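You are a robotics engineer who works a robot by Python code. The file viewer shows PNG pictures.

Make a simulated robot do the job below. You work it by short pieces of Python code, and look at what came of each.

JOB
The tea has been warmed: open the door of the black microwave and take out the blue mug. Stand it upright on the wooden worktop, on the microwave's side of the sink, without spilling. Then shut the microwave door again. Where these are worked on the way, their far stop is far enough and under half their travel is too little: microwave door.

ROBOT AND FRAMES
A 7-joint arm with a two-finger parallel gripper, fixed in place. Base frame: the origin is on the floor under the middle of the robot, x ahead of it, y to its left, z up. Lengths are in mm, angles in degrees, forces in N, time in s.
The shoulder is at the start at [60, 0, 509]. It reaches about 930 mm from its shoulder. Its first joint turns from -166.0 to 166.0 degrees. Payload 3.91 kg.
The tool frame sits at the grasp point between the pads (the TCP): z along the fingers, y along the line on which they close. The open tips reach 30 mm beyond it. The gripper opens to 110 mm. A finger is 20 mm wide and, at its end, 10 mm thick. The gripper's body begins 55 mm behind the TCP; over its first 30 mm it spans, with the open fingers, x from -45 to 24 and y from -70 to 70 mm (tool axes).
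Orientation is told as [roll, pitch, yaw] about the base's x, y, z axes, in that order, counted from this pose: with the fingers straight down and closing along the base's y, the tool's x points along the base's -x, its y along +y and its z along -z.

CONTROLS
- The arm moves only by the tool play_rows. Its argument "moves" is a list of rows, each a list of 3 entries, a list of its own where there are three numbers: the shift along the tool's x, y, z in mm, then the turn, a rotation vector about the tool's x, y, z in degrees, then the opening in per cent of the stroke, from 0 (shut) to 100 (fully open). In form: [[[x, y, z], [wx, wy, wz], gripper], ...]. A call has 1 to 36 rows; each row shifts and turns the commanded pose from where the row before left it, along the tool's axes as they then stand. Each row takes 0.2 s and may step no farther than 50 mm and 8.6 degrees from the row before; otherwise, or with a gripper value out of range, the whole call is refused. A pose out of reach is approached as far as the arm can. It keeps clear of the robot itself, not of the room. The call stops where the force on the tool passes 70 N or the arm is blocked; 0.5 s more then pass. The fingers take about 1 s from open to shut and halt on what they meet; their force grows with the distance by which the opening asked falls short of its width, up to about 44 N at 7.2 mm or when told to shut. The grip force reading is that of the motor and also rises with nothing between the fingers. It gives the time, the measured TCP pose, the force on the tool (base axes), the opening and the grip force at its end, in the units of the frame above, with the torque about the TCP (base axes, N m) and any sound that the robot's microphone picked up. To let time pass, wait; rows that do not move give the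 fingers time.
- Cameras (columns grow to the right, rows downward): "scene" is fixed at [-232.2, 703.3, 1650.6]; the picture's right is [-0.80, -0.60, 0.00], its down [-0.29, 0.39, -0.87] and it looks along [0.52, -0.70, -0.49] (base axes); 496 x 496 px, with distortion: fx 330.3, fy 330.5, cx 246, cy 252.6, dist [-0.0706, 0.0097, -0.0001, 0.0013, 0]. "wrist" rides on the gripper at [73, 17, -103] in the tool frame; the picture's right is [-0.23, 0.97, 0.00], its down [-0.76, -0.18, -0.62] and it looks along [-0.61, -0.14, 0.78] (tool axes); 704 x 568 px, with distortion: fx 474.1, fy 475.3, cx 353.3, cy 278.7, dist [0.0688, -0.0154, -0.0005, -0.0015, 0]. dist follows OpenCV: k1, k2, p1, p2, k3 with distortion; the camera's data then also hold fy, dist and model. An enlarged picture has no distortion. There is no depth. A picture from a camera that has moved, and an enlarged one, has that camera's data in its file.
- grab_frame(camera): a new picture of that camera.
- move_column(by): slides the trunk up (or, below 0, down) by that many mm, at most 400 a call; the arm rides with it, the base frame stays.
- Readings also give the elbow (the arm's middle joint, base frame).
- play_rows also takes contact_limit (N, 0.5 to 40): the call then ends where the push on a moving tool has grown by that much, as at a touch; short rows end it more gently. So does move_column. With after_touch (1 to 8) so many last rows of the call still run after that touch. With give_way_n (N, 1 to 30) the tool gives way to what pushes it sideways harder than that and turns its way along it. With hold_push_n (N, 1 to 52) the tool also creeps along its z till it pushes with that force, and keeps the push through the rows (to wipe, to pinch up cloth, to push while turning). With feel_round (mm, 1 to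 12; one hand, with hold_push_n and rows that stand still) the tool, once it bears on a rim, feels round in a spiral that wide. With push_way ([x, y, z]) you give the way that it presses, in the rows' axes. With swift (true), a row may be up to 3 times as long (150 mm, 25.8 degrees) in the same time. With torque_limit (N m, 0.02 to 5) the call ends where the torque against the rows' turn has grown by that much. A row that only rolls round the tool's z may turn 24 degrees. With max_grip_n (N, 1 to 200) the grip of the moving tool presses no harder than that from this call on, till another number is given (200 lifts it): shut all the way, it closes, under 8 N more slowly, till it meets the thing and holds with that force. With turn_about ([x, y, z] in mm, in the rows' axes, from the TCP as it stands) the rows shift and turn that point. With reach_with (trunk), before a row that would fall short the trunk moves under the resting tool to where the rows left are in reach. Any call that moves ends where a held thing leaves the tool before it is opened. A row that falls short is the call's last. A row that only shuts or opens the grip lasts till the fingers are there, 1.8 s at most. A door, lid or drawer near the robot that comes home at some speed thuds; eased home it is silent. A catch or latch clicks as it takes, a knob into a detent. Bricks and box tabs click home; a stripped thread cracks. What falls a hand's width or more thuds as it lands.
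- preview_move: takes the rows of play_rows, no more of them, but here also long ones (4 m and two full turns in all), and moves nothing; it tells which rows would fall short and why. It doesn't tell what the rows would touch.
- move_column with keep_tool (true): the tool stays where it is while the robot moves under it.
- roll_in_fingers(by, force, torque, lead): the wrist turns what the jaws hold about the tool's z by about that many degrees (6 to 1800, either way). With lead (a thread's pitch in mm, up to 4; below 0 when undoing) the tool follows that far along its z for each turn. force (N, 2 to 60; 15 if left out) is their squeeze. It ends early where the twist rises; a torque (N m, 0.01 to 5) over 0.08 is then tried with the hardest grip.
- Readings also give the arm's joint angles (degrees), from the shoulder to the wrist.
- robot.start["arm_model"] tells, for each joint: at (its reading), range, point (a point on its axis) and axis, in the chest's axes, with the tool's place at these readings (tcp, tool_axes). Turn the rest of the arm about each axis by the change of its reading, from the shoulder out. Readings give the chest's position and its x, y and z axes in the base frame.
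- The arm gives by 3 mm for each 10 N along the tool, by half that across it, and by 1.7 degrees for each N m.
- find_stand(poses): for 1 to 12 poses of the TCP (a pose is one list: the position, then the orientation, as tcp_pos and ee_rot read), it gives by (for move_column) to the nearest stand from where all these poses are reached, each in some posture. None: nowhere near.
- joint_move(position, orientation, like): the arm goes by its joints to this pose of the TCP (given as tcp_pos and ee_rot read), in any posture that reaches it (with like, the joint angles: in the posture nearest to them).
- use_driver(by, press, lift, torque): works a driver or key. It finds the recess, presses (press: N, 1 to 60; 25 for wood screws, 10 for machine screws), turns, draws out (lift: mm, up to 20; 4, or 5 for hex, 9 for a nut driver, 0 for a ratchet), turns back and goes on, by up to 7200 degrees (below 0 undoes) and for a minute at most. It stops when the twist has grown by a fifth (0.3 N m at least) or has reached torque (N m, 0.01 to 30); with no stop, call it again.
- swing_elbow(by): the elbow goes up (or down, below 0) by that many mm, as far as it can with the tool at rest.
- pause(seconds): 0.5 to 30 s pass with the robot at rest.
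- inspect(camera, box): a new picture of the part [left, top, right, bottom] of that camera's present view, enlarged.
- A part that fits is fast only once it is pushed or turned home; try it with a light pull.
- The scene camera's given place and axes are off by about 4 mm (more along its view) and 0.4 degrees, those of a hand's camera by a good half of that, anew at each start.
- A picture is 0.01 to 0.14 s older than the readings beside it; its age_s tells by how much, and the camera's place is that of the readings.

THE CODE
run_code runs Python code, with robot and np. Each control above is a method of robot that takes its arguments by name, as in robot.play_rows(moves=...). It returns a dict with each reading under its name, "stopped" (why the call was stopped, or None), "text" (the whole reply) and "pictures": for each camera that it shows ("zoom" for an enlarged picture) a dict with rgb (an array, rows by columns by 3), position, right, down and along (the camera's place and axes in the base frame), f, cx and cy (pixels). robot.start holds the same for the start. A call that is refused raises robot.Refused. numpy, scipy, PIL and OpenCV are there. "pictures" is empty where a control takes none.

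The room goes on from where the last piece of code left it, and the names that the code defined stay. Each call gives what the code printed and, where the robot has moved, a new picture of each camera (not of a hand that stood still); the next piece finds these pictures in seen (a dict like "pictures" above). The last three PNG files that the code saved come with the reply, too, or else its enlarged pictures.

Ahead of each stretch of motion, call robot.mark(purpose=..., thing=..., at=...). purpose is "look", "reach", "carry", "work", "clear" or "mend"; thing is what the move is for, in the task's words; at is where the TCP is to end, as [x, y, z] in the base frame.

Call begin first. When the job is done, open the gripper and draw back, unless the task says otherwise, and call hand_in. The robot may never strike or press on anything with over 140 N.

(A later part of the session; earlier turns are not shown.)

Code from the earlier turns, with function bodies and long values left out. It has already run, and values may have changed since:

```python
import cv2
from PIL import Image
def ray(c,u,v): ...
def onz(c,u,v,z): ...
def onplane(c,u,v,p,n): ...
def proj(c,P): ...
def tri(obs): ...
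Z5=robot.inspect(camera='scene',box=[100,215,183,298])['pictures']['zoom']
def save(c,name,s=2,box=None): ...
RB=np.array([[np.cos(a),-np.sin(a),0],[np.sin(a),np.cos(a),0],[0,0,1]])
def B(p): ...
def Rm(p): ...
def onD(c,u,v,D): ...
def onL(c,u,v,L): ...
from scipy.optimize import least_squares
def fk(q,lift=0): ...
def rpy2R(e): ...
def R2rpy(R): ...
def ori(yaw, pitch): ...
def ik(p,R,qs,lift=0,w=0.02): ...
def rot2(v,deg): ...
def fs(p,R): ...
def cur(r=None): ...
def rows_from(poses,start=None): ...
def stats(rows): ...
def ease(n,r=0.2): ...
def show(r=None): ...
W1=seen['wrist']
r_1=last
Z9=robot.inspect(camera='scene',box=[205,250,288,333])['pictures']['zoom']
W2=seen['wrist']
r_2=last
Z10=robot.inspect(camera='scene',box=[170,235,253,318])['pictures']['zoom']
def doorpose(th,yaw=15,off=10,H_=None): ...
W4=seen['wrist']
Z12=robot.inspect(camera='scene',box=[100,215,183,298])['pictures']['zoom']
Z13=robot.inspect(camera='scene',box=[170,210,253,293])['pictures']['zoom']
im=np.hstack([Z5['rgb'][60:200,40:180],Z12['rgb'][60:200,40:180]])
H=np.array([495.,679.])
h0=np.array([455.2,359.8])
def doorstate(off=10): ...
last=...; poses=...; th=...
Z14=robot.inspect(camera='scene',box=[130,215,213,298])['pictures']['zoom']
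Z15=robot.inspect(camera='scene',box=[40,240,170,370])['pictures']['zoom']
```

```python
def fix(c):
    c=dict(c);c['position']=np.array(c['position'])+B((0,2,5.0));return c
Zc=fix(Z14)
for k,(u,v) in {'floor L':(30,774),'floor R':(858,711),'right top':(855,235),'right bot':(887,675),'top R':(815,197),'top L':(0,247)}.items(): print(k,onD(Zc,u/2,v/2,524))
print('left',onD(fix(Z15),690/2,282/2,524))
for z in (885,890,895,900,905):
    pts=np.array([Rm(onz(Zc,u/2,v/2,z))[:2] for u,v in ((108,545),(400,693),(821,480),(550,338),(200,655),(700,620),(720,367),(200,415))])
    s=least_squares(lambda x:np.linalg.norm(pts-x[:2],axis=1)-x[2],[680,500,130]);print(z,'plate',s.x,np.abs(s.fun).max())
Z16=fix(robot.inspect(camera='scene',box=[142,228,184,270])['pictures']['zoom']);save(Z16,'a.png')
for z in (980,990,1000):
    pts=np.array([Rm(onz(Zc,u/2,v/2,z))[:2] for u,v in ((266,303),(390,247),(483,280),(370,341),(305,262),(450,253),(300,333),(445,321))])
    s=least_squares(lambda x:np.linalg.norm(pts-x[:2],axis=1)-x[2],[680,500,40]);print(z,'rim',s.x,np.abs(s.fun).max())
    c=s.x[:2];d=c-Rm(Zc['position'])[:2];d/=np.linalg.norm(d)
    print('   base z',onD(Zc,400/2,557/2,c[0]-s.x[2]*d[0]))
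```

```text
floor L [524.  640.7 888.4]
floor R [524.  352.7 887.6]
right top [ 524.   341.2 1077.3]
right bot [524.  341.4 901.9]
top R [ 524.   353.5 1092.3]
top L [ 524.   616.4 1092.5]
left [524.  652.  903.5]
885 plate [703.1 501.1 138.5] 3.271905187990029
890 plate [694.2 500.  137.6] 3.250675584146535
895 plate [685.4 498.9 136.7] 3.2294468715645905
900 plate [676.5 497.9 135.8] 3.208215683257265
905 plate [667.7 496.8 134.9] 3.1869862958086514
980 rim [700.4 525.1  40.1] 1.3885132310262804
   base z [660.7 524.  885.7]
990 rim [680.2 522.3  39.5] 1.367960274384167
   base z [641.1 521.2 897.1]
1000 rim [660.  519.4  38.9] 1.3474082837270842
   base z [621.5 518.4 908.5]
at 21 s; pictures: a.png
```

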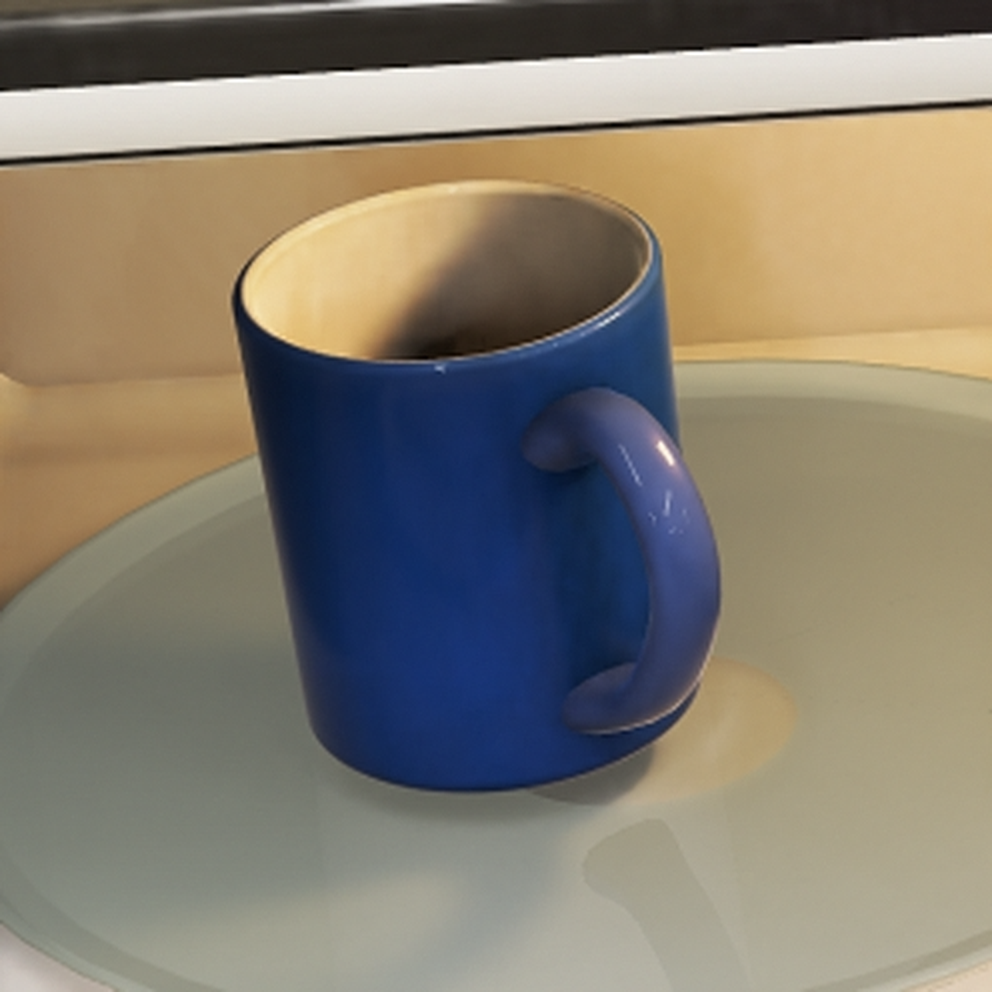

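```python
from scipy.interpolate import PchipInterpolator,CubicSpline
def toolcam(c,r):
    P,R=cur(r);d=dict(c);d['position']=R.T@(np.array(c['position'])-P)
    for k in ('right','down','along'): d[k]=R.T@np.array(c[k])
    return d
cr=np.array([-0.23,0.97,0]);cd=np.array([-0.76,-0.18,-0.62]);ca=np.array([-0.61,-0.14,0.78]);c0=np.array([73,17,-103.])
box=np.array([c0+cr*i*13.5+cd*j*13.5+ca*k for i in (-1,1) for j in (-1,1) for k in (-3,-27)]);print(box.max(0),box.min(0))
ims=[]
for c,r in ((Z9,r_1),(Z10,r_2)):
    im=cv2.resize(c['rgb'],None,fx=2,fy=2,interpolation=cv2.INTER_CUBIC)
    for u,v in 2*proj(toolcam(fix(c),r),box): cv2.circle(im,(int(u),int(v)),3,(0,255,0),-1)
    ims.append(im[250:650,400:750])
save(np.hstack(ims),'a.png',1.5)
def state():
    p,R=cur();z=RB.T@R[:,2];return [*Rm(p),np.degrees(np.arctan2(z[1],z[0])),-np.degrees(np.arcsin(z[2]))]
def spline(way,n,r=0.2,wt=None):
    way=np.array(way,float)
    d=np.linalg.norm(np.diff(way[:,:3],axis=0),axis=1)+1.5*np.abs(np.diff(way[:,3]))+1e-3
    if wt is not None: d=d*np.array(wt)
    t=np.r_[0,np.cumsum(d)]/d.sum();f=PchipInterpolator(t,way)
    return [(B(w[:3]),ori(w[3],w[4]),float(np.clip(w[5],0,100))) for w in f(ease(n,r))]
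def sim(poses,k=2):
    q=np.array(last['joint angles'])
    for i,(P,R,g) in enumerate(poses):
        q,e=ik(P,R,q,125)
        if i%k==k-1 or i==len(poses)-1: pts=fk(q,125)[2];print(i,Rm(P),round(g),q,round(e,1),'elb',Rm(pts[3]).round(),'wr',Rm(pts[5]).round())
way=[state()+[22],(125,715,952,14,0,22),(97,688,955,16,0,22),(93,620,962,16,1,22),(135,540,970,15,2,35),(270,468,980,14,3,70),(390,444,985,16,4,100),(460,450,985,18,5,100)]
poses=spline(way,24,0.15,[1.6,1.3,1,1,0.8,0.8,0.8]);sim(poses)
rows=[[[0,0,0],[0,0,0],22]]+rows_from(poses);print(stats(rows),robot.preview_move(moves=rows)['text'])
```

```text
[102.8  36.3 -97. ] [  61.5    1.9 -132.4]
1 [156.9 721.3 951.1] 22 [ -48.5   49.1   14.9   31.3 -101.3   89.  -100.4] 0.0 elb [ 15. 349. 852.] wr [-43. 678. 951.]
3 [130.4 716.5 951.8] 22 [ -50.3   47.    15.3   35.2 -101.3   90.4  -98.7] 0.0 elb [  6. 340. 863.] wr [-69. 668. 952.]
5 [ 98.9 693.7 954.4] 22 [ -51.3   40.1   16.4   47.7 -100.6   92.4  -93.3] 0.0 elb [  3. 310. 897.] wr [-98. 637. 954.]
7 [ 93.4 642.2 959.7] 22 [-49.9  29.7  17.6  64.3 -97.8  94.6 -87.2] 0.0 elb [ 14. 259. 941.] wr [-104.  586.  962.]
9 [101.1 588.1 965.1] 25 [-47.8  20.2  18.3  77.5 -94.3  94.8 -83.2] 0.0 elb [ 24. 206. 973.] wr [-96. 532. 970.]
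11 [133.7 541.5 969.8] 35 [-44.2  11.7  17.3  87.8 -91.3  91.4 -81. ] 0.0 elb [ 34. 155. 993.] wr [-64. 488. 977.]
13 [184.8 503.5 974.6] 48 [-39.6   4.4  14.3  95.5 -89.6  84.3 -80.4] 0.0 elb [  40.  109. 1004.] wr [-13. 452. 983.]
15 [252.9 473.4 979.1] 66 [-34.2  -0.7   9.  100.2 -89.6  74.  -81. ] 0.0 elb [  44.   77. 1009.] wr [ 54. 424. 989.]
17 [318.6 454.4 982.7] 85 [-29.3  -2.7   3.4 101.5 -90.5  63.1 -81.9] 0.0 elb [  47.   64. 1010.] wr [120. 403. 995.]
19 [386. 444. 985.] 100 [-24.3  -1.8  -2.2  99.7 -91.4  51.1 -83. ] 0.0 elb [  54.   68. 1009.] wr [189. 388. 999.]
21 [441.5 447.1 985. ] 100 [-20.2   1.9  -6.1  95.2 -90.8  41.5 -84.6] 0.0 elb [  68.   87. 1007.] wr [ 247.  386. 1002.]
23 [460. 450. 985.] 100 [-18.8   3.6  -7.2  93.1 -89.9  38.4 -85.6] 0.0 elb [  75.   96. 1005.] wr [ 266.  387. 1003.]
(25, np.float64(37.6), np.float64(1.13)) every row is in reach
at 21 s; pictures: scene, wrist, a.png
```

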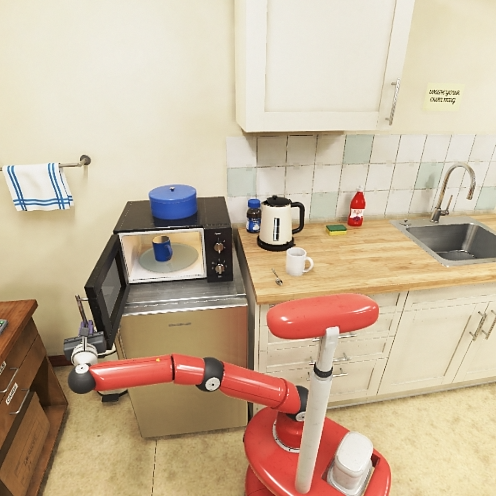

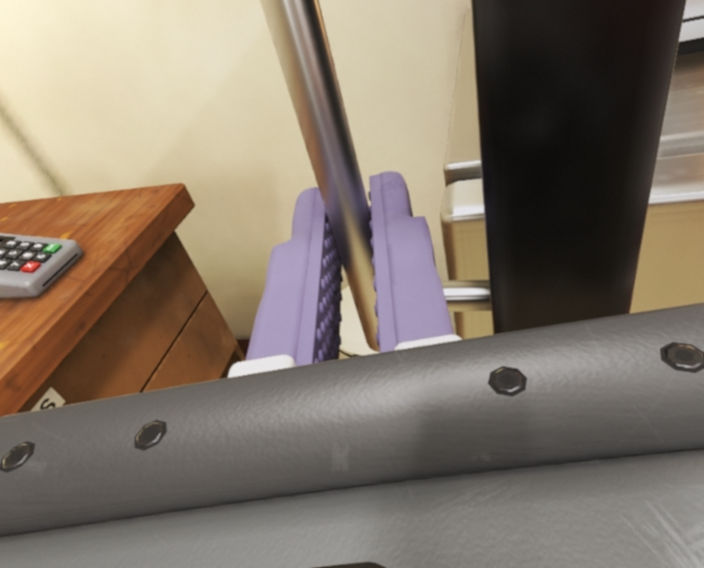

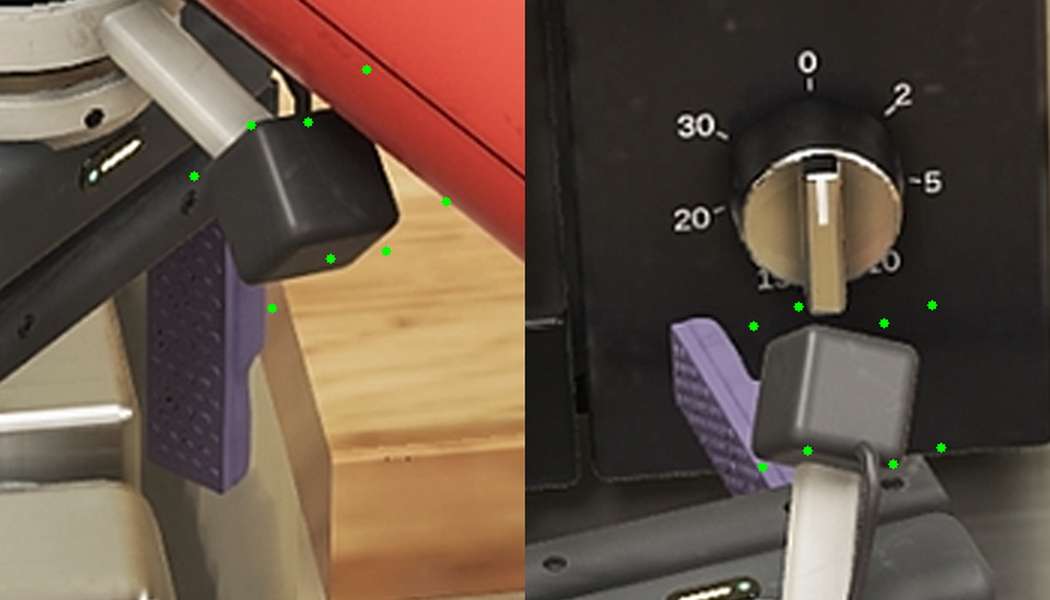

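```python
robot.mark(purpose='clear',thing='microwave door',at=[float(v) for v in B((97,688,955))])
last=robot.play_rows(moves=[[[0,0,0],[0,0,0],22]]);show()
robot.mark(purpose='reach',thing='blue mug',at=[float(v) for v in B((657,514,960))])
way[0]=state()+[22]
poses=spline(way,24,0.15,[1.6,1.3,1,1,0.8,0.8,0.8])
last=robot.play_rows(moves=rows_from(poses));show()
r_5=last
```

```text
t 22.3 stopped None room tcp [165.5 718.1 952.5] yaw 12.0 pitch -0.1 roll 0.1 F room [-0.4 -0.1 -0.7] M [-0.01, -0.01, -0.04] gap 23.7 0.1 
 q [-47.3, 47.8, 15.0, 33.0, -101.0, 88.5, -99.8] elbow [ 19.7 342.9 856.5] trunk [-189.0, 1.0]
t 27.7 stopped None room tcp [462.4 450.9 982.4] yaw 17.8 pitch 4.6 roll -0.2 F room [ 0.6 -0.4 -0.1] M [-0.02, -0.01, 0.01] gap 109.9 0.0 
 q [-16.0, 3.9, -4.3, 93.0, -91.0, 38.7, -84.3] elbow [  75.4   97.7 1004.2] trunk [-189.0, 1.0]
at 28 s; pictures: scene, wrist
```

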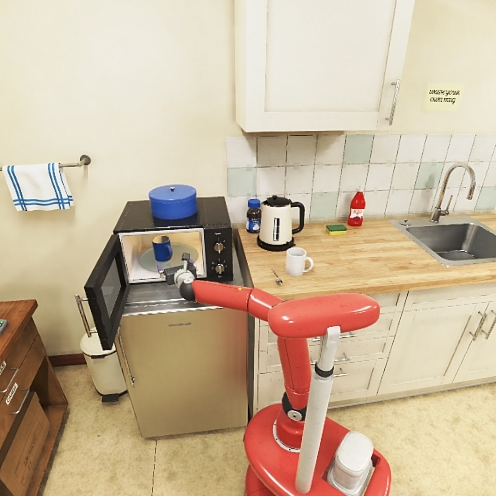

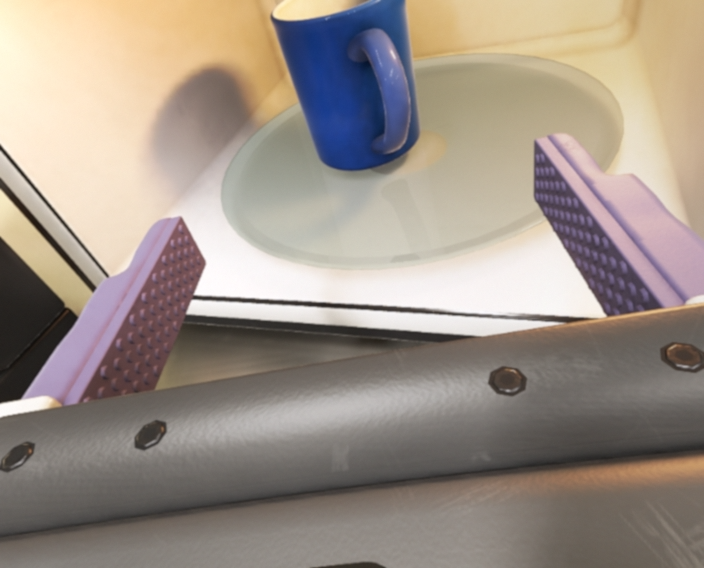

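```python
W5=seen['wrist']
ZW5=robot.inspect(camera='wrist',box=[235,0,470,190])['pictures']['zoom']
def bluemask(c,thr=8):
    im=c['rgb'].astype(int);m=((im[...,2]-im[...,0])>thr).astype(np.uint8)
    n,lab,st,_=cv2.connectedComponentsWithStats(m);k=1+np.argmax(st[1:,4]);return (lab==k).astype(np.uint8)
def mugpts(x):
    D,L,zb,zt,r,phi,Ro=x;t=np.linspace(0,2*np.pi,90)
    top=np.stack([D+r*np.cos(t),L+r*np.sin(t),0*t+zt],1);bot=np.stack([D+r*np.cos(t),L+r*np.sin(t),0*t+zb+2],1)
    s=np.linspace(-np.pi/2,np.pi/2,25);rad=r+(Ro-6-r)*np.cos(s)**0.8;u=-np.array([np.cos(np.radians(phi)),np.sin(np.radians(phi))])
    hd=np.stack([D+rad*u[0],L+rad*u[1],(zb+zt)/2+29*np.sin(s)],1)
    return np.vstack([top,bot,hd])@RB.T
def over(c,P,name,s=2):
    im=cv2.resize(c['rgb'],None,fx=s,fy=s,interpolation=cv2.INTER_CUBIC)
    for u,v in s*(proj(c,P)+.5)-.5: cv2.circle(im,(int(round(u)),int(round(v))),1,(0,255,0),-1)
    Image.fromarray(im).save(name)
x=[675,521.5,900,992.5,39.5,35,75]
over(ZW5,mugpts(x),'a.png',1.5);over(Z16,mugpts(x),'b.png')
print('floor edge',onD(W5,200,297,524),onD(W5,560,320,524))
for z in (895,900,905,910):
    pts=np.array([Rm(onz(W5,u,v,z))[:2] for u,v in ((221,195),(350,268),(624,120),(500,53),(265,252),(520,230),(590,72),(260,128))])
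    s=least_squares(lambda x:np.linalg.norm(pts-x[:2],axis=1)-x[2],[680,500,130]);print(z,'plate',s.x,np.abs(s.fun).max())
```

```text
floor edge [524.  587.2 893.6] [524.  395.6 893.3]
895 plate [693.  502.9 142.3] 1.4650621664513892
900 plate [683.7 500.  138.1] 1.4220480613618918
905 plate [674.4 497.1 134. ] 1.379033853584275
910 plate [665.1 494.2 129.8] 1.3360196989953295
at 28 s; pictures: a.png, b.png
```

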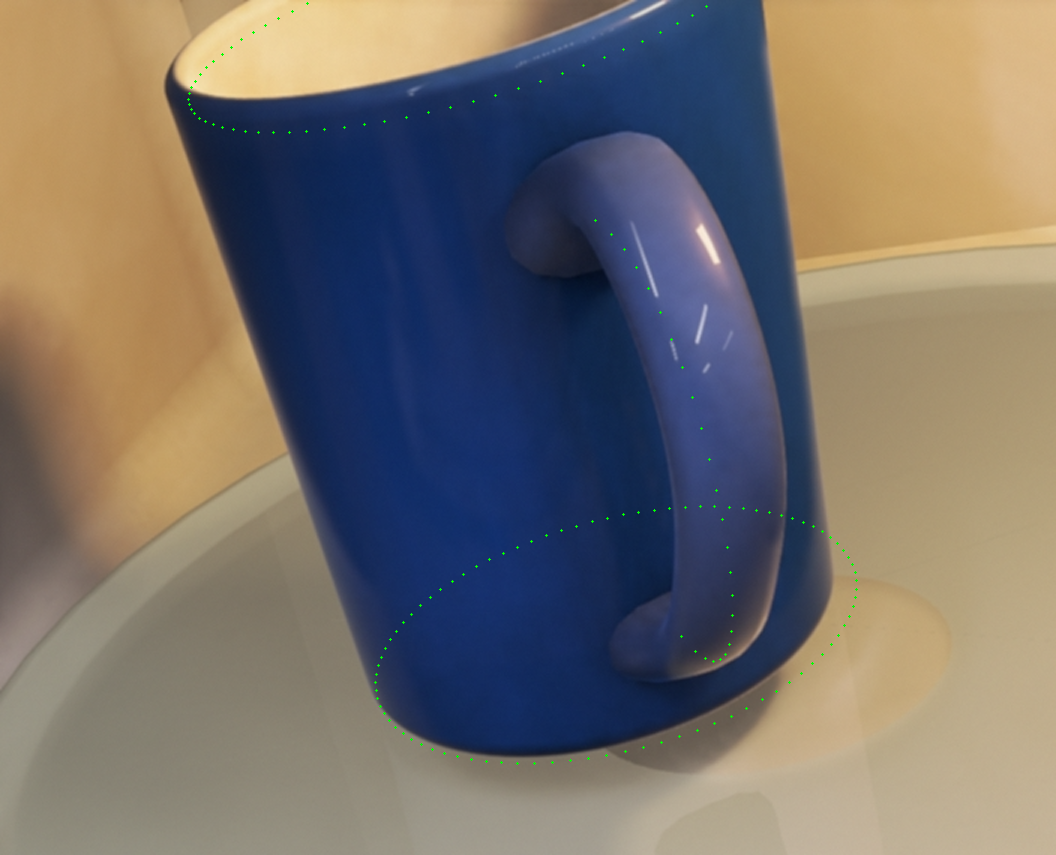

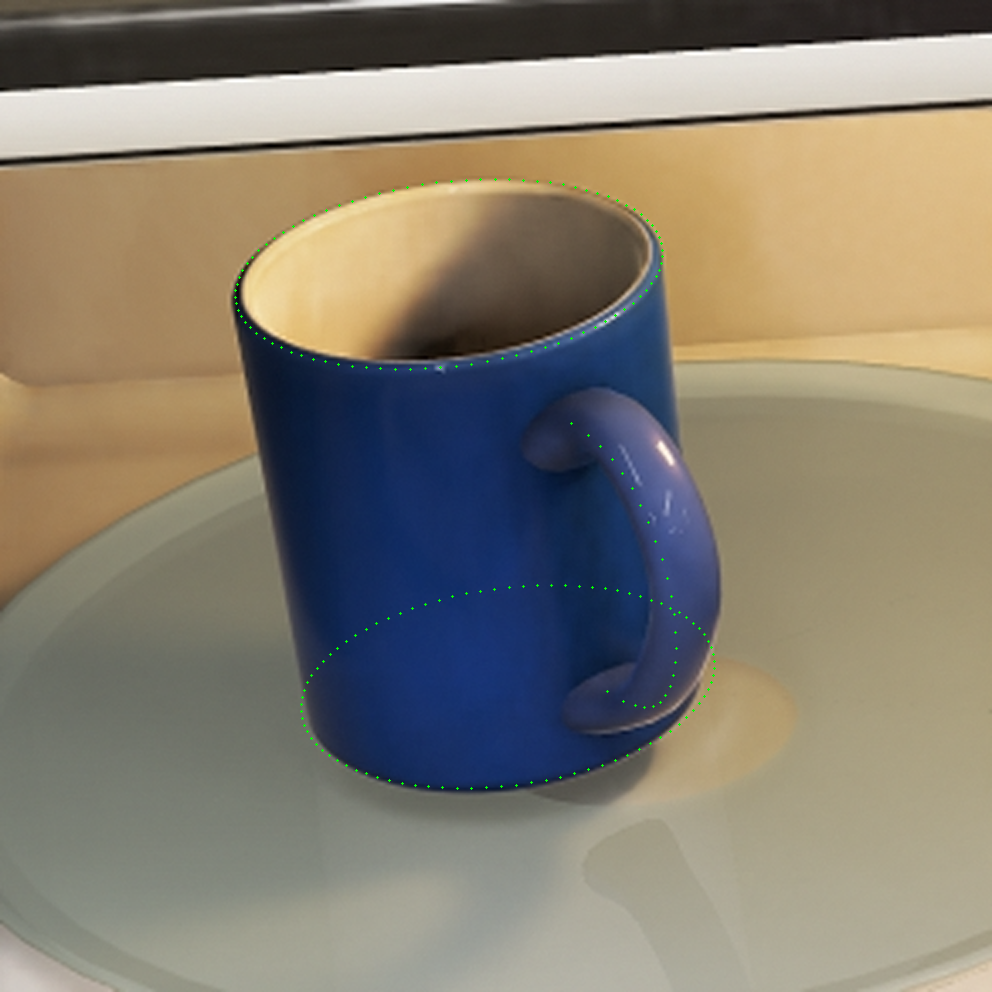

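```python
M=np.array([671,521.,960]);Rg=ori(14,5);zr=RB.T@Rg[:,2]
p1=M-125*zr;p2=M-85*zr
poses=spline([state()+[100],(*p1,14.3,5,100),(*p2,14,5,100)],8,0.3)
last=robot.play_rows(moves=rows_from(poses));show();r_6=last
W6=last['pictures']['wrist'] if 'wrist' in last['pictures'] else robot.grab_frame(camera='wrist')['pictures']['wrist']
x=[671,521,902,996,39,38,76]
over(W6,mugpts(x),'a.png',2)
```

```text
t 30.2 stopped None room tcp [585.  501.8 969.8] yaw 14.4 pitch 5.1 roll 0.1 F room [-0.4  0.8  0.3] M [-0.05, 0.03, 0.01] gap 109.9 0.0 
 q [-8.5, 23.9, -5.9, 67.8, -81.1, 33.7, -94.5] elbow [155.4 187.7 960.5] trunk [-189.0, 1.0]
at 30 s; pictures: scene, wrist, a.png
```

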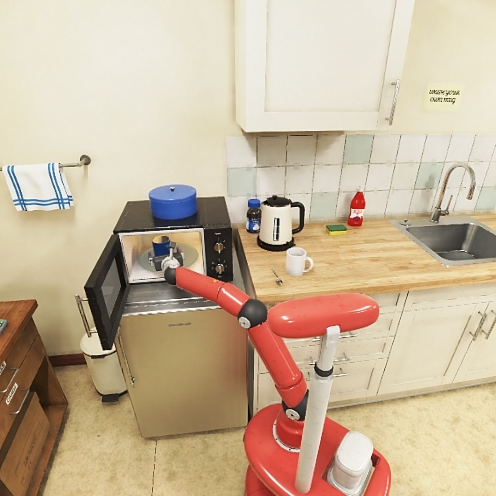

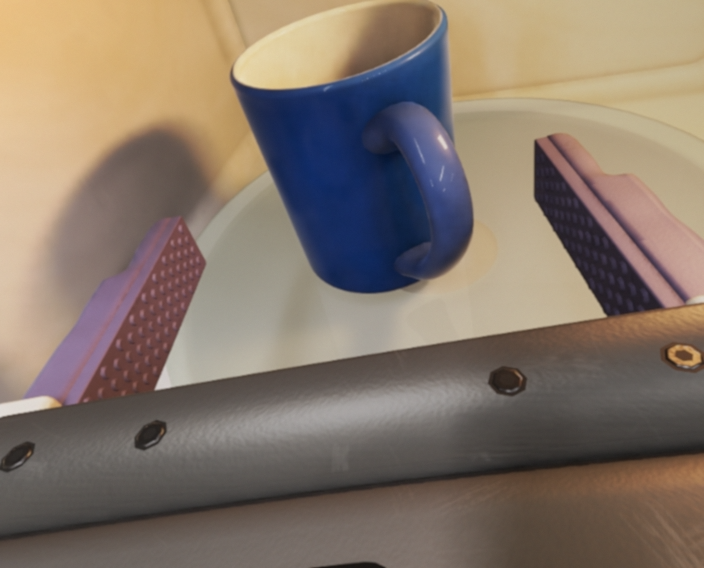

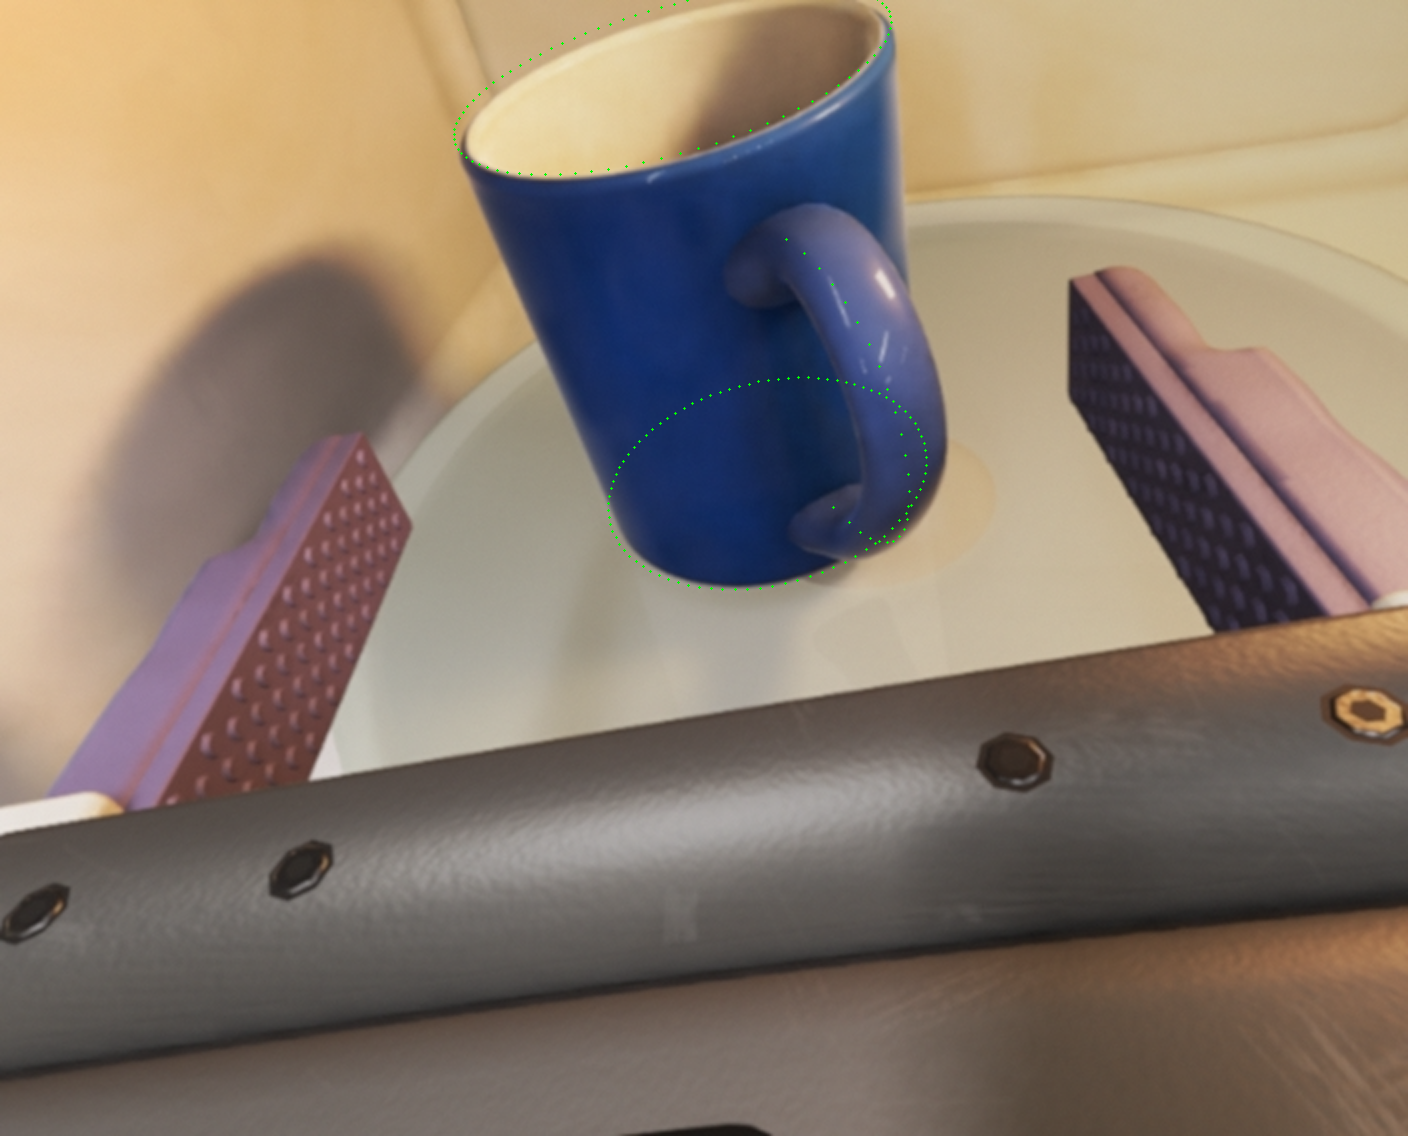

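```python
def rr(c,u,v,s):
    o,d=ray(c,(u+.5)/s-.5,(v+.5)/s-.5);return Rm(o),Rm(d)
side=[rr(ZW5,*p,1.5) for p in ((175,125),(285,440),(345,610),(766,50),(800,290),(822,500))]+[rr(W6,*p,2) for p in ((480,205),(540,345),(600,480),(897,100),(907,230))]+[rr(Z16,*p,2) for p in ((240,350),(275,540),(300,670),(667,310),(678,420))]
hand=[rr(ZW5,*p,1.5) for p in ((630,131),(700,180),(755,300),(787,470),(775,590),(730,662),(620,280),(660,400),(676,520))]+[rr(W6,*p,2) for p in ((820,204),(885,245),(925,330),(947,430),(930,505),(880,552),(810,315),(845,390),(863,460))]+[rr(Z16,*p,2) for p in ((600,388),(665,425),(705,505),(720,590),(703,675),(660,720),(625,505),(645,560),(648,620))]
def f(x):
    D,L,r,tp,dl=x;res=[]
    for i,(o,d) in enumerate(side):
        o=o+(np.array([0,dl,0]) if i>=11 else 0)
        t=((np.array([D,L])-o[:2])@d[:2])/(d[:2]@d[:2]);p=o+t*d
        res.append(np.hypot(p[0]-D,p[1]-L)-(r+tp*(p[2]-960)))
    return np.r_[res,dl*0.15]
s=least_squares(f,[671,521,39,0,0]);print(np.round(s.x,3).tolist(),s.fun);Dm,Lm,rm,_,dl=s.x
def g(x):
    phi,Rc,hh,zc,tr,ex=x;t=np.linspace(-np.pi/2,np.pi/2,400)[1:-1];u=-np.array([np.cos(np.radians(phi)),np.sin(np.radians(phi))])
    rad=rm+(Rc-rm)*np.cos(t)**ex;C=np.stack([Dm+rad*u[0],Lm+rad*u[1],zc+hh*np.sin(t)],1);res=[]
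    for i,(o,d) in enumerate(hand):
        o=o+(np.array([0,dl,0]) if i>=18 else 0)
        res.append(np.linalg.norm(np.cross(C-o,d),axis=1).min()-tr)
    return res
s2=least_squares(g,[38,70,29,949,6.5,0.8]);print(s2.x,s2.fun)
P,R=cur();print('mug in tool',R.T@(B((Dm,Lm,960))-P))
```

```text
[671.78, 521.784, 38.85, 0.027, 0.164] [ 0.6  0.6  0.6 -0.8 -0.1 -0.5 -0.8 -0.5 -0.7  0.3  0.9 -0.1  0.2  0.1  0.1  0.2  0. ]
[ 38.7  67.1  26.5 953.1   6.6   0.5] [ 0.6  0.9  0.5 -0.1 -2.3 -0.2 -0.3  0.1  1.2 -0.9  0.9  0.9  1.4 -0.8 -0.5  0.3 -0.5 -1.2 -1.6  0.3  0.3  0.1 -1.3  2.2  0.3 -0.5  0.2]
mug in tool [-1.9  2.2 89.5]
at 30 s; pictures: none, as the robot has not moved
```

```python
M=np.array([Dm,Lm,961]);pG=M-16*zr
print(robot.preview_move(moves=rows_from([(B(pG),Rg,100),(B(pG+[0,0,12]),Rg,100)]))['text'])
poses=spline([state()+[100],(*pG,14,5,92)],8,0.4)
last=robot.play_rows(moves=rows_from(poses));show();r_7=last
W7=robot.grab_frame(camera='wrist')['pictures']['wrist']
over(W7,mugpts([Dm,Lm,902,995,39,38.7,74]),'a.png',2)
P,R=cur();print('mug in tool',R.T@(B(M)-P))
Z17=robot.inspect(camera='scene',box=[130,215,213,298])['pictures']['zoom'];save(Z17,'b.png')
```

```text
every row is in reach
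t 32.3 stopped None room tcp [656.2 518.2 962.2] yaw 13.6 pitch 5.3 roll 0.1 F room [-0.8 -1.6  0.1] M [0.02, 0.0, -0.03] gap 100.8 0.1 
 q [-1.3, 36.6, -1.6, 47.8, -70.6, 33.2, -108.5] elbow [215.8 224.7 912.9] trunk [-189.0, 1.0]
mug in tool [ 0.3  0.1 16. ]
at 32 s; pictures: scene, wrist, a.png, b.png
```

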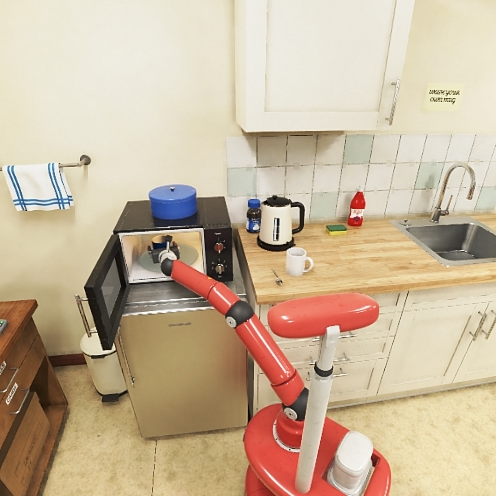

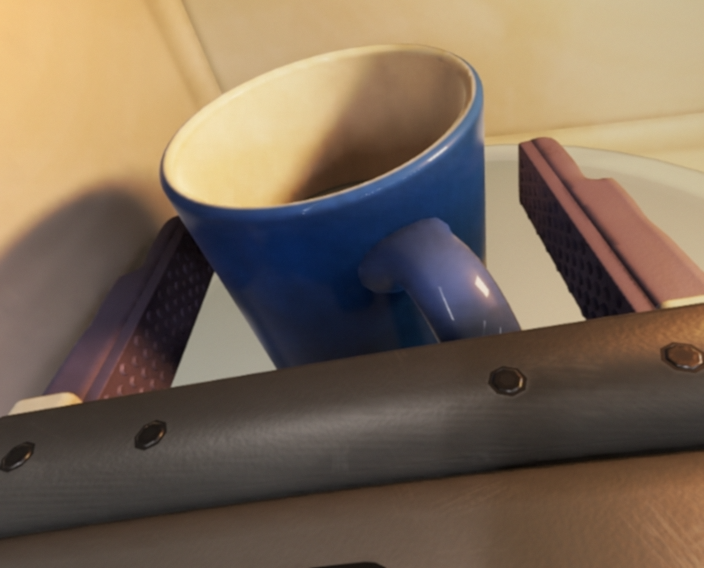

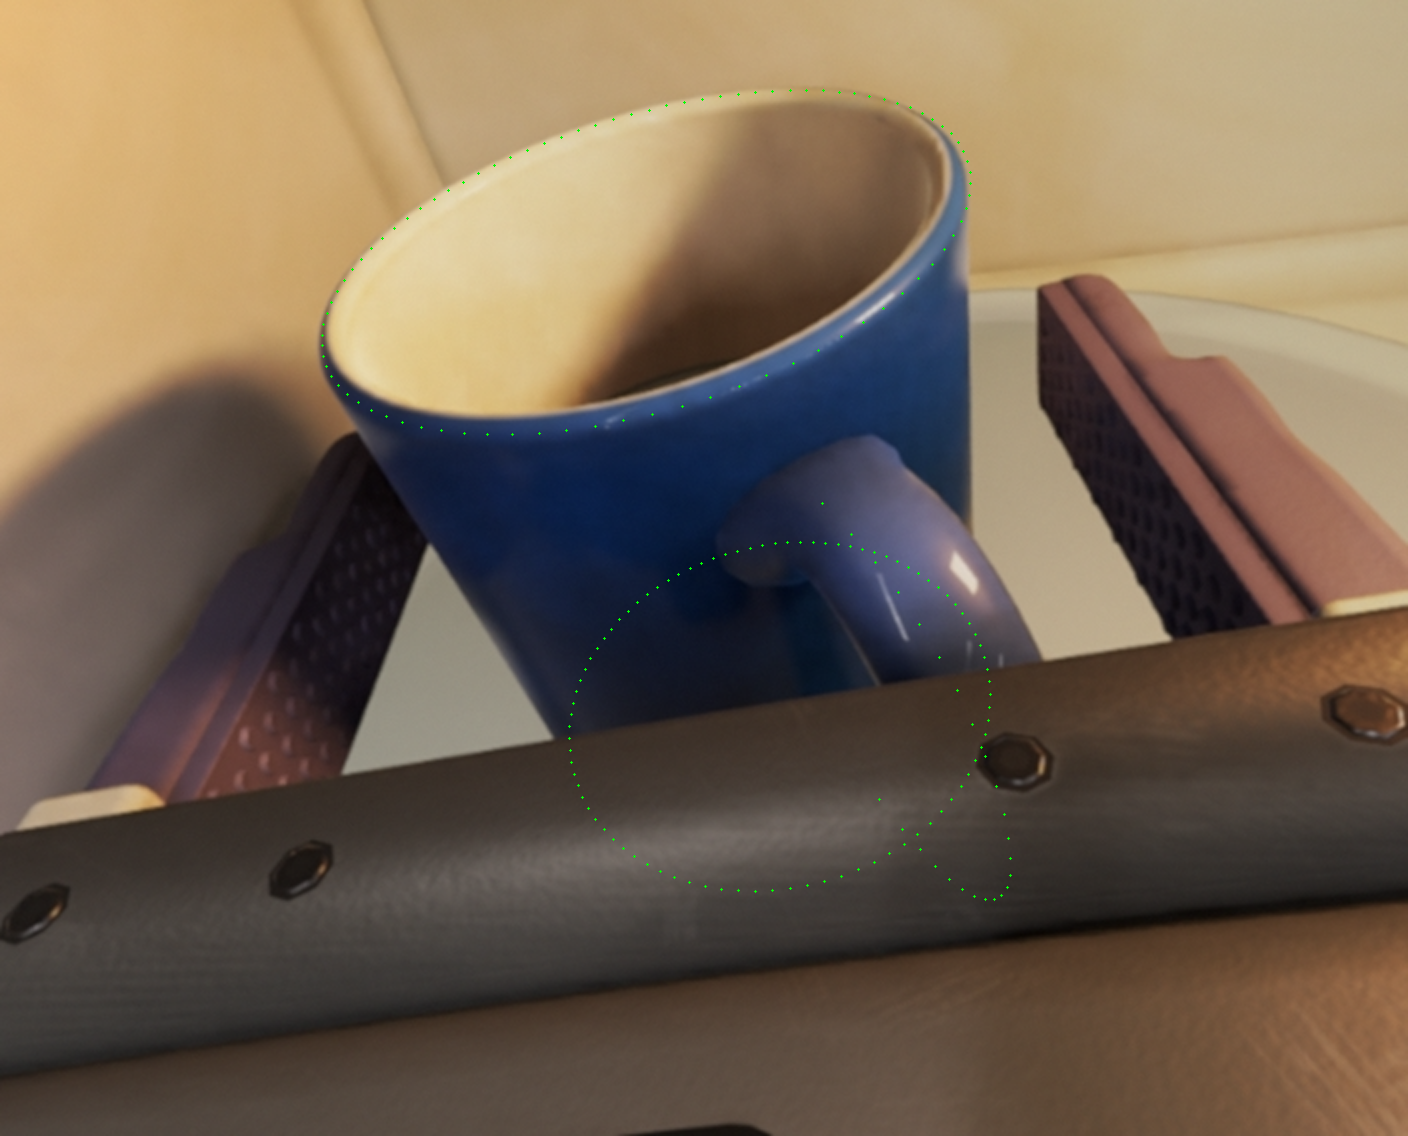

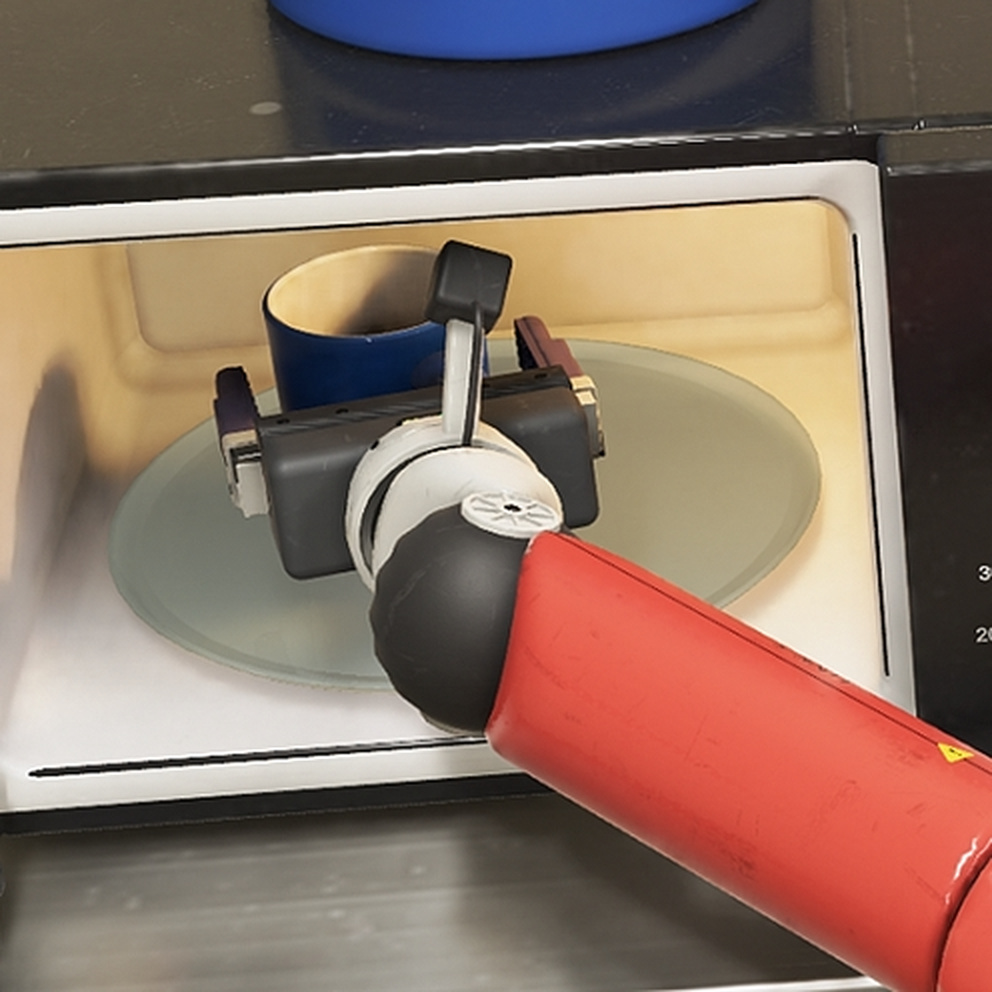

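```python
last=robot.play_rows(moves=[[[0,0,0],[0,0,0],0]],max_grip_n=36);show();r_g=last
if 72<last['finger_gap']<84:
    robot.mark(purpose='carry',thing='blue mug',at=[float(v) for v in B((455,-330,955))])
    s0=state()
    poses=spline([s0+[0],(s0[0]-1,s0[1],s0[2]+10,s0[3],s0[4],0),(s0[0]-10,s0[1]-2.5,s0[2]+15,s0[3],s0[4],0)],5,0.4)
    last=robot.play_rows(moves=rows_from(poses));show()
r_8=last
Z18=robot.inspect(camera='scene',box=[130,215,213,298])['pictures']['zoom'];save(Z18,'a.png')
Z19=fix(robot.inspect(camera='scene',box=[235,160,455,380])['pictures']['zoom'])
for nm,a_,b_ in (('wt bottom corner',(128.0,170.0),(618,653)),('wt top corner',(87,222.4),(620,555))):
    p,e=tri([(W1,*a_),(fix(Z9),b_[0]/2,b_[1]/2)]);print(nm,Rm(p),e)
over(Z19,np.vstack([mugpts([462,-345,897,990,39,-35,74]),mugpts([482,-40,897,990,39,70,74])]),'b.png',2)
```

```text
t 33.4 stopped None room tcp [658.2 518.9 961.5] yaw 13.6 pitch 5.0 roll -0.1 F room [-2.2 -0.1 -0.3] M [0.07, -0.04, 0.0] gap 76.7 33.8 
 q [-1.6, 36.5, -2.1, 48.4, -71.3, 32.8, -107.3] elbow [217.3 225.2 911.2] trunk [-189.0, 1.0]
t 34.7 stopped None room tcp [648.1 515.7 975.6] yaw 13.7 pitch 5.1 roll 0.1 F room [-0.  -0.7 -3.8] M [0.05, 0.01, 0.02] gap 76.7 34.1 
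 q [-1.6, 35.2, -1.1, 47.9, -69.9, 34.1, -109.9] elbow [211.7 219.9 919.4] trunk [-189.0, 1.0]
wt bottom corner [318.3 150.9 865.8] [0.3548154234131727, 0.354815423413165]
wt top corner [325.6 149.6 899.1] [0.22070130378393285, 0.2207013037839687]
at 35 s; pictures: scene, wrist, a.png, b.png
```

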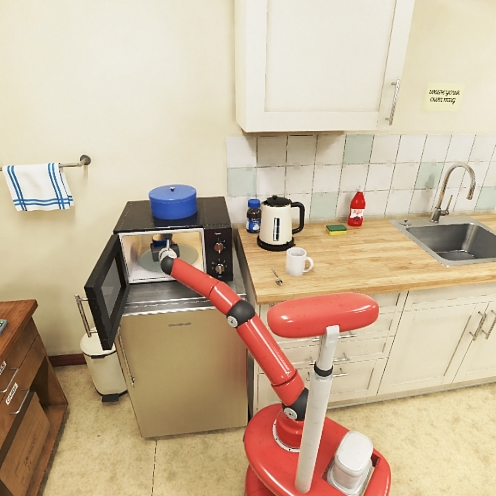

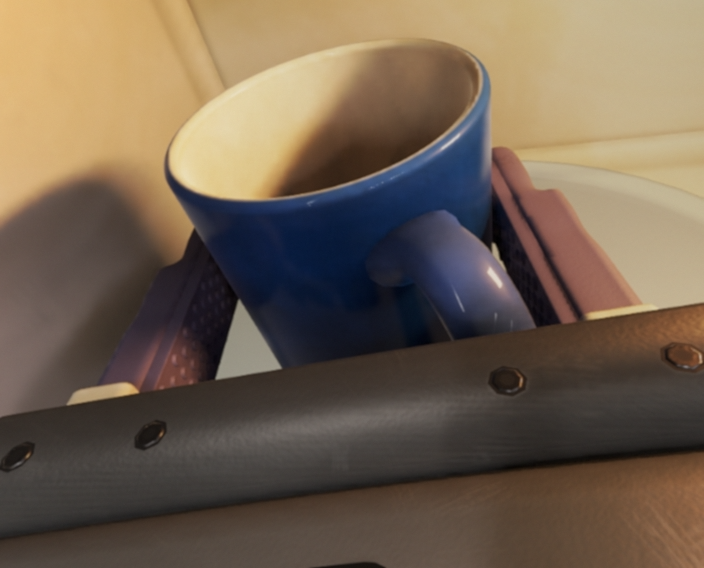

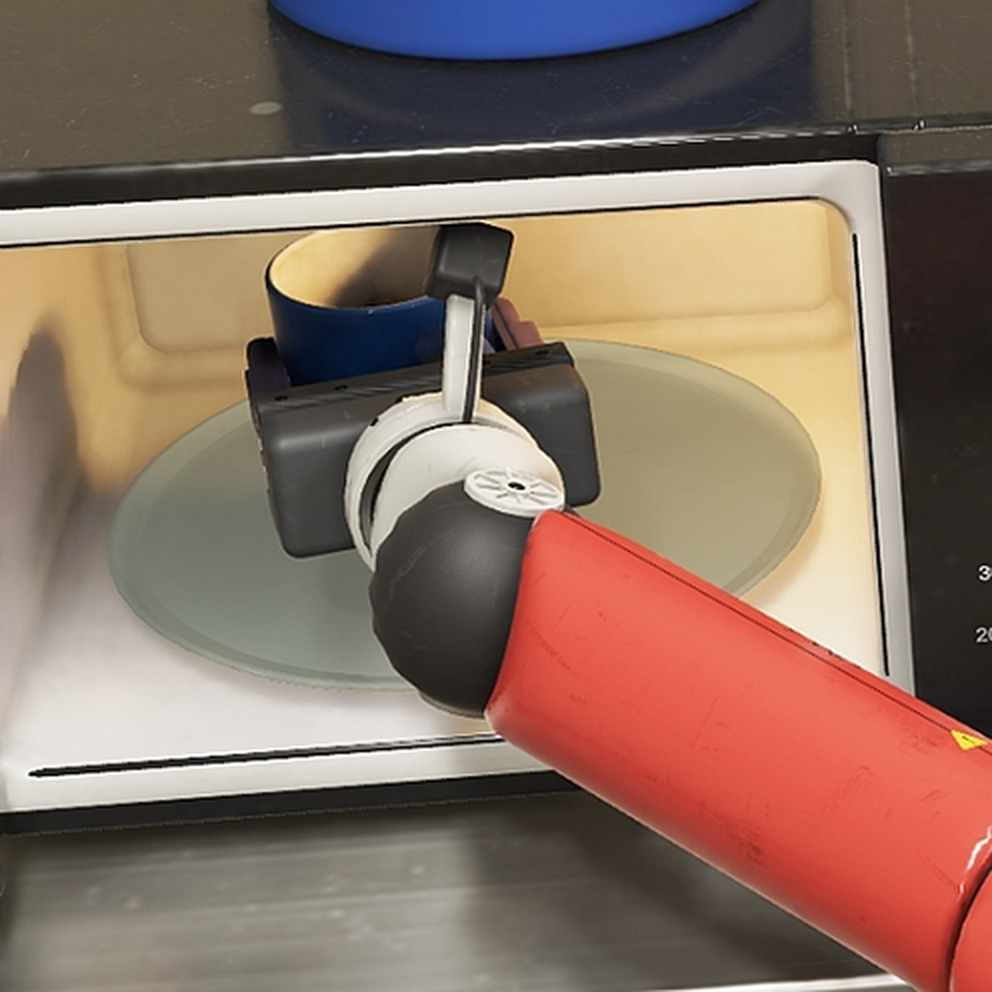

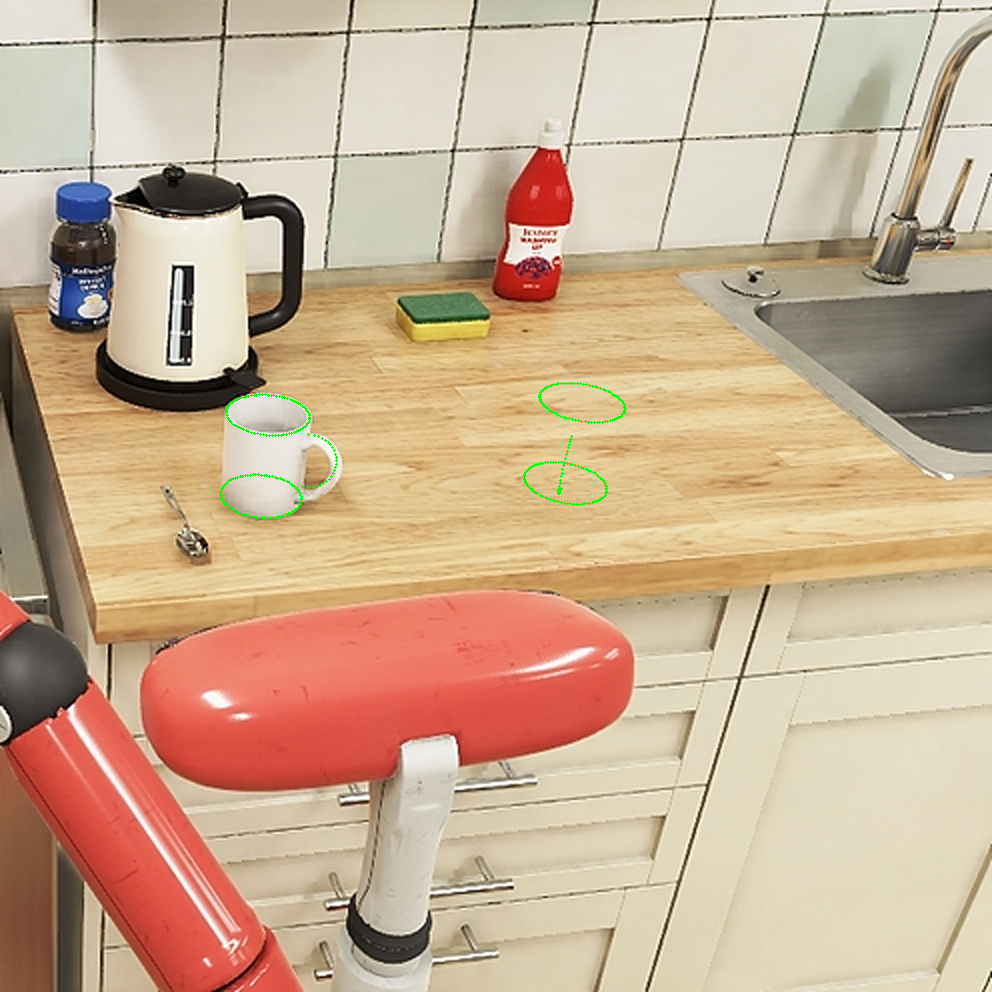

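```python
W8=seen['wrist']
from scipy.ndimage import gaussian_filter1d
def smooth(way,n,r=0.2,wt=None,sig=0.03):
    way=np.array(way,float)
    d=np.linalg.norm(np.diff(way[:,:3],axis=0),axis=1)+1.0*np.abs(np.diff(way[:,3]))+1e-3
    if wt is not None: d=d*np.array(wt)
    t=np.r_[0,np.cumsum(d)]/d.sum();u=np.linspace(0,1,401);W=PchipInterpolator(t,way)(u)
    E=np.vstack([2*W[0]-W[:0:-1],W,2*W[-1]-W[-2::-1]]);W=gaussian_filter1d(E,sig*400,axis=0)[400:801]
    return [(B(w[:3]),ori(w[3],w[4]),float(np.clip(w[5],0,100))) for w in CubicSpline(u,W)(ease(n,r))]
way=[state()+[0],(590,501,978,13,5,0),(470,465,998,10,5,0),(395,380,1025,0,5,0),(378,240,1055,-20,5,0),(380,80,1070,-40,5,0),(395,-90,1065,-54,5,0),(428,-245,1035,-59,5,0),(452,-328,985,-60,5,0)]
poses=smooth(way,36,0.2,[1.2,1.2,1.1,1,1,1,1,1]);sim(poses)
rows=rows_from(poses);print(stats(rows),robot.preview_move(moves=rows)['text'])
PP=np.array([cur()[0]]*2+[p[0] for p in poses]+[poses[-1][0]]);print('max acc',np.linalg.norm(np.diff(PP,2,axis=0),axis=1).max()/0.04)
```

```text
1 [639.1 513.5 975.9] 0 [  -2.8   33.6   -2.3   51.3  -71.7   34.  -107.1] 0.0 elb [205. 219. 925.] wr [441. 465. 994.]
3 [612.1 506.7 977.1] 0 [  -5.8   28.7   -4.3   59.3  -75.9   34.5 -101.2] 0.0 elb [180. 207. 944.] wr [413. 460. 995.]
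5 [567.2 495.3 980.7] 0 [-10.1  21.9  -5.5  69.4 -81.2  37.5 -94.7] 0.0 elb [146. 185. 967.] wr [368. 451. 999.]
7 [506.6 478.5 990.2] 0 [-15.   14.   -4.7  79.  -84.8  44.1 -90.9] 0.0 elb [110. 152. 988.] wr [ 306.  439. 1008.]
9 [ 450.5  449.5 1003.6] 0 [-18.9   6.7  -2.8  86.3 -85.7  52.7 -90.1] 0.0 elb [  81.  116. 1001.] wr [ 248.  420. 1021.]
11 [ 406.7  399.6 1019.4] 0 [-21.2  -0.3  -0.8  91.9 -85.2  63.  -90.8] 0.0 elb [  58.   76. 1009.] wr [ 203.  391. 1037.]
13 [ 387.2  337.6 1035.5] 0 [-21.1  -5.8  -0.1  94.9 -84.5  72.1 -92.5] 0.0 elb [  44.   44. 1010.] wr [ 184.  359. 1053.]
15 [ 379.5  267.2 1050.2] 0 [-19.3 -10.3  -0.7  96.8 -84.5  80.1 -94.4] 0.0 elb [  31.   17. 1009.] wr [ 183.  324. 1068.]
17 [ 378.3  196.  1060.7] 0 [-16.5 -14.2  -2.6  98.5 -85.2  85.3 -96.2] 0.0 elb [  19.   -6. 1006.] wr [ 195.  285. 1079.]
19 [ 379.2  124.4 1067.8] 0 [-13.1 -17.8  -5.7 100.1 -86.5  88.1 -97.9] 0.0 elb [   5.  -25. 1002.] wr [ 212.  241. 1086.]
21 [ 381.5   51.5 1069.6] 0 [ -9.6 -21.3 -10.2 102.1 -88.4  88.  -99.2] 0.0 elb [-10. -43. 996.] wr [ 231.  190. 1087.]
23 [ 387.4  -22.8 1067.8] 0 [  -6.2  -23.9  -16.5  103.4  -90.9   85.3 -100.1] 0.0 elb [-22. -56. 991.] wr [ 254.  132. 1086.]
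25 [ 396.6  -97.9 1063.7] 0 [  -3.7  -25.4  -24.6  103.6  -93.6   79.7 -100.8] 0.0 elb [-30. -64. 987.] wr [ 277.   68. 1082.]
27 [ 411.  -174.1 1052.8] 0 [  -2.5  -25.4  -35.1  102.9  -96.4   71.2 -100.4] 0.0 elb [-30. -69. 985.] wr [ 300.   -3. 1071.]
29 [ 428.  -244.1 1033.2] 0 [ -3.3 -23.5 -47.5 101.6 -99.   61.5 -98. ] 0.0 elb [-19. -69. 987.] wr [ 322.  -69. 1051.]
31 [ 441.1 -291.6 1009.6] 0 [  -5.9  -21.   -58.7  101.1 -101.6   53.7  -93.9] 0.0 elb [ -5. -67. 990.] wr [ 338. -115. 1027.]
33 [ 449.2 -319.   991.4] 0 [  -9.2  -19.1  -67.3  100.9 -103.8   48.9  -90.1] 0.0 elb [  8. -65. 992.] wr [ 347. -142. 1009.]
35 [ 452. -328.  985.] 0 [ -10.9  -18.5  -70.7  100.8 -104.7   47.4  -88.7] 0.0 elb [ 13. -65. 993.] wr [ 350. -151. 1003.]
(36, np.float64(39.5), np.float64(5.15)) every row is in reach
max acc 188.45476913052713
at 35 s; pictures: scene, wrist
```

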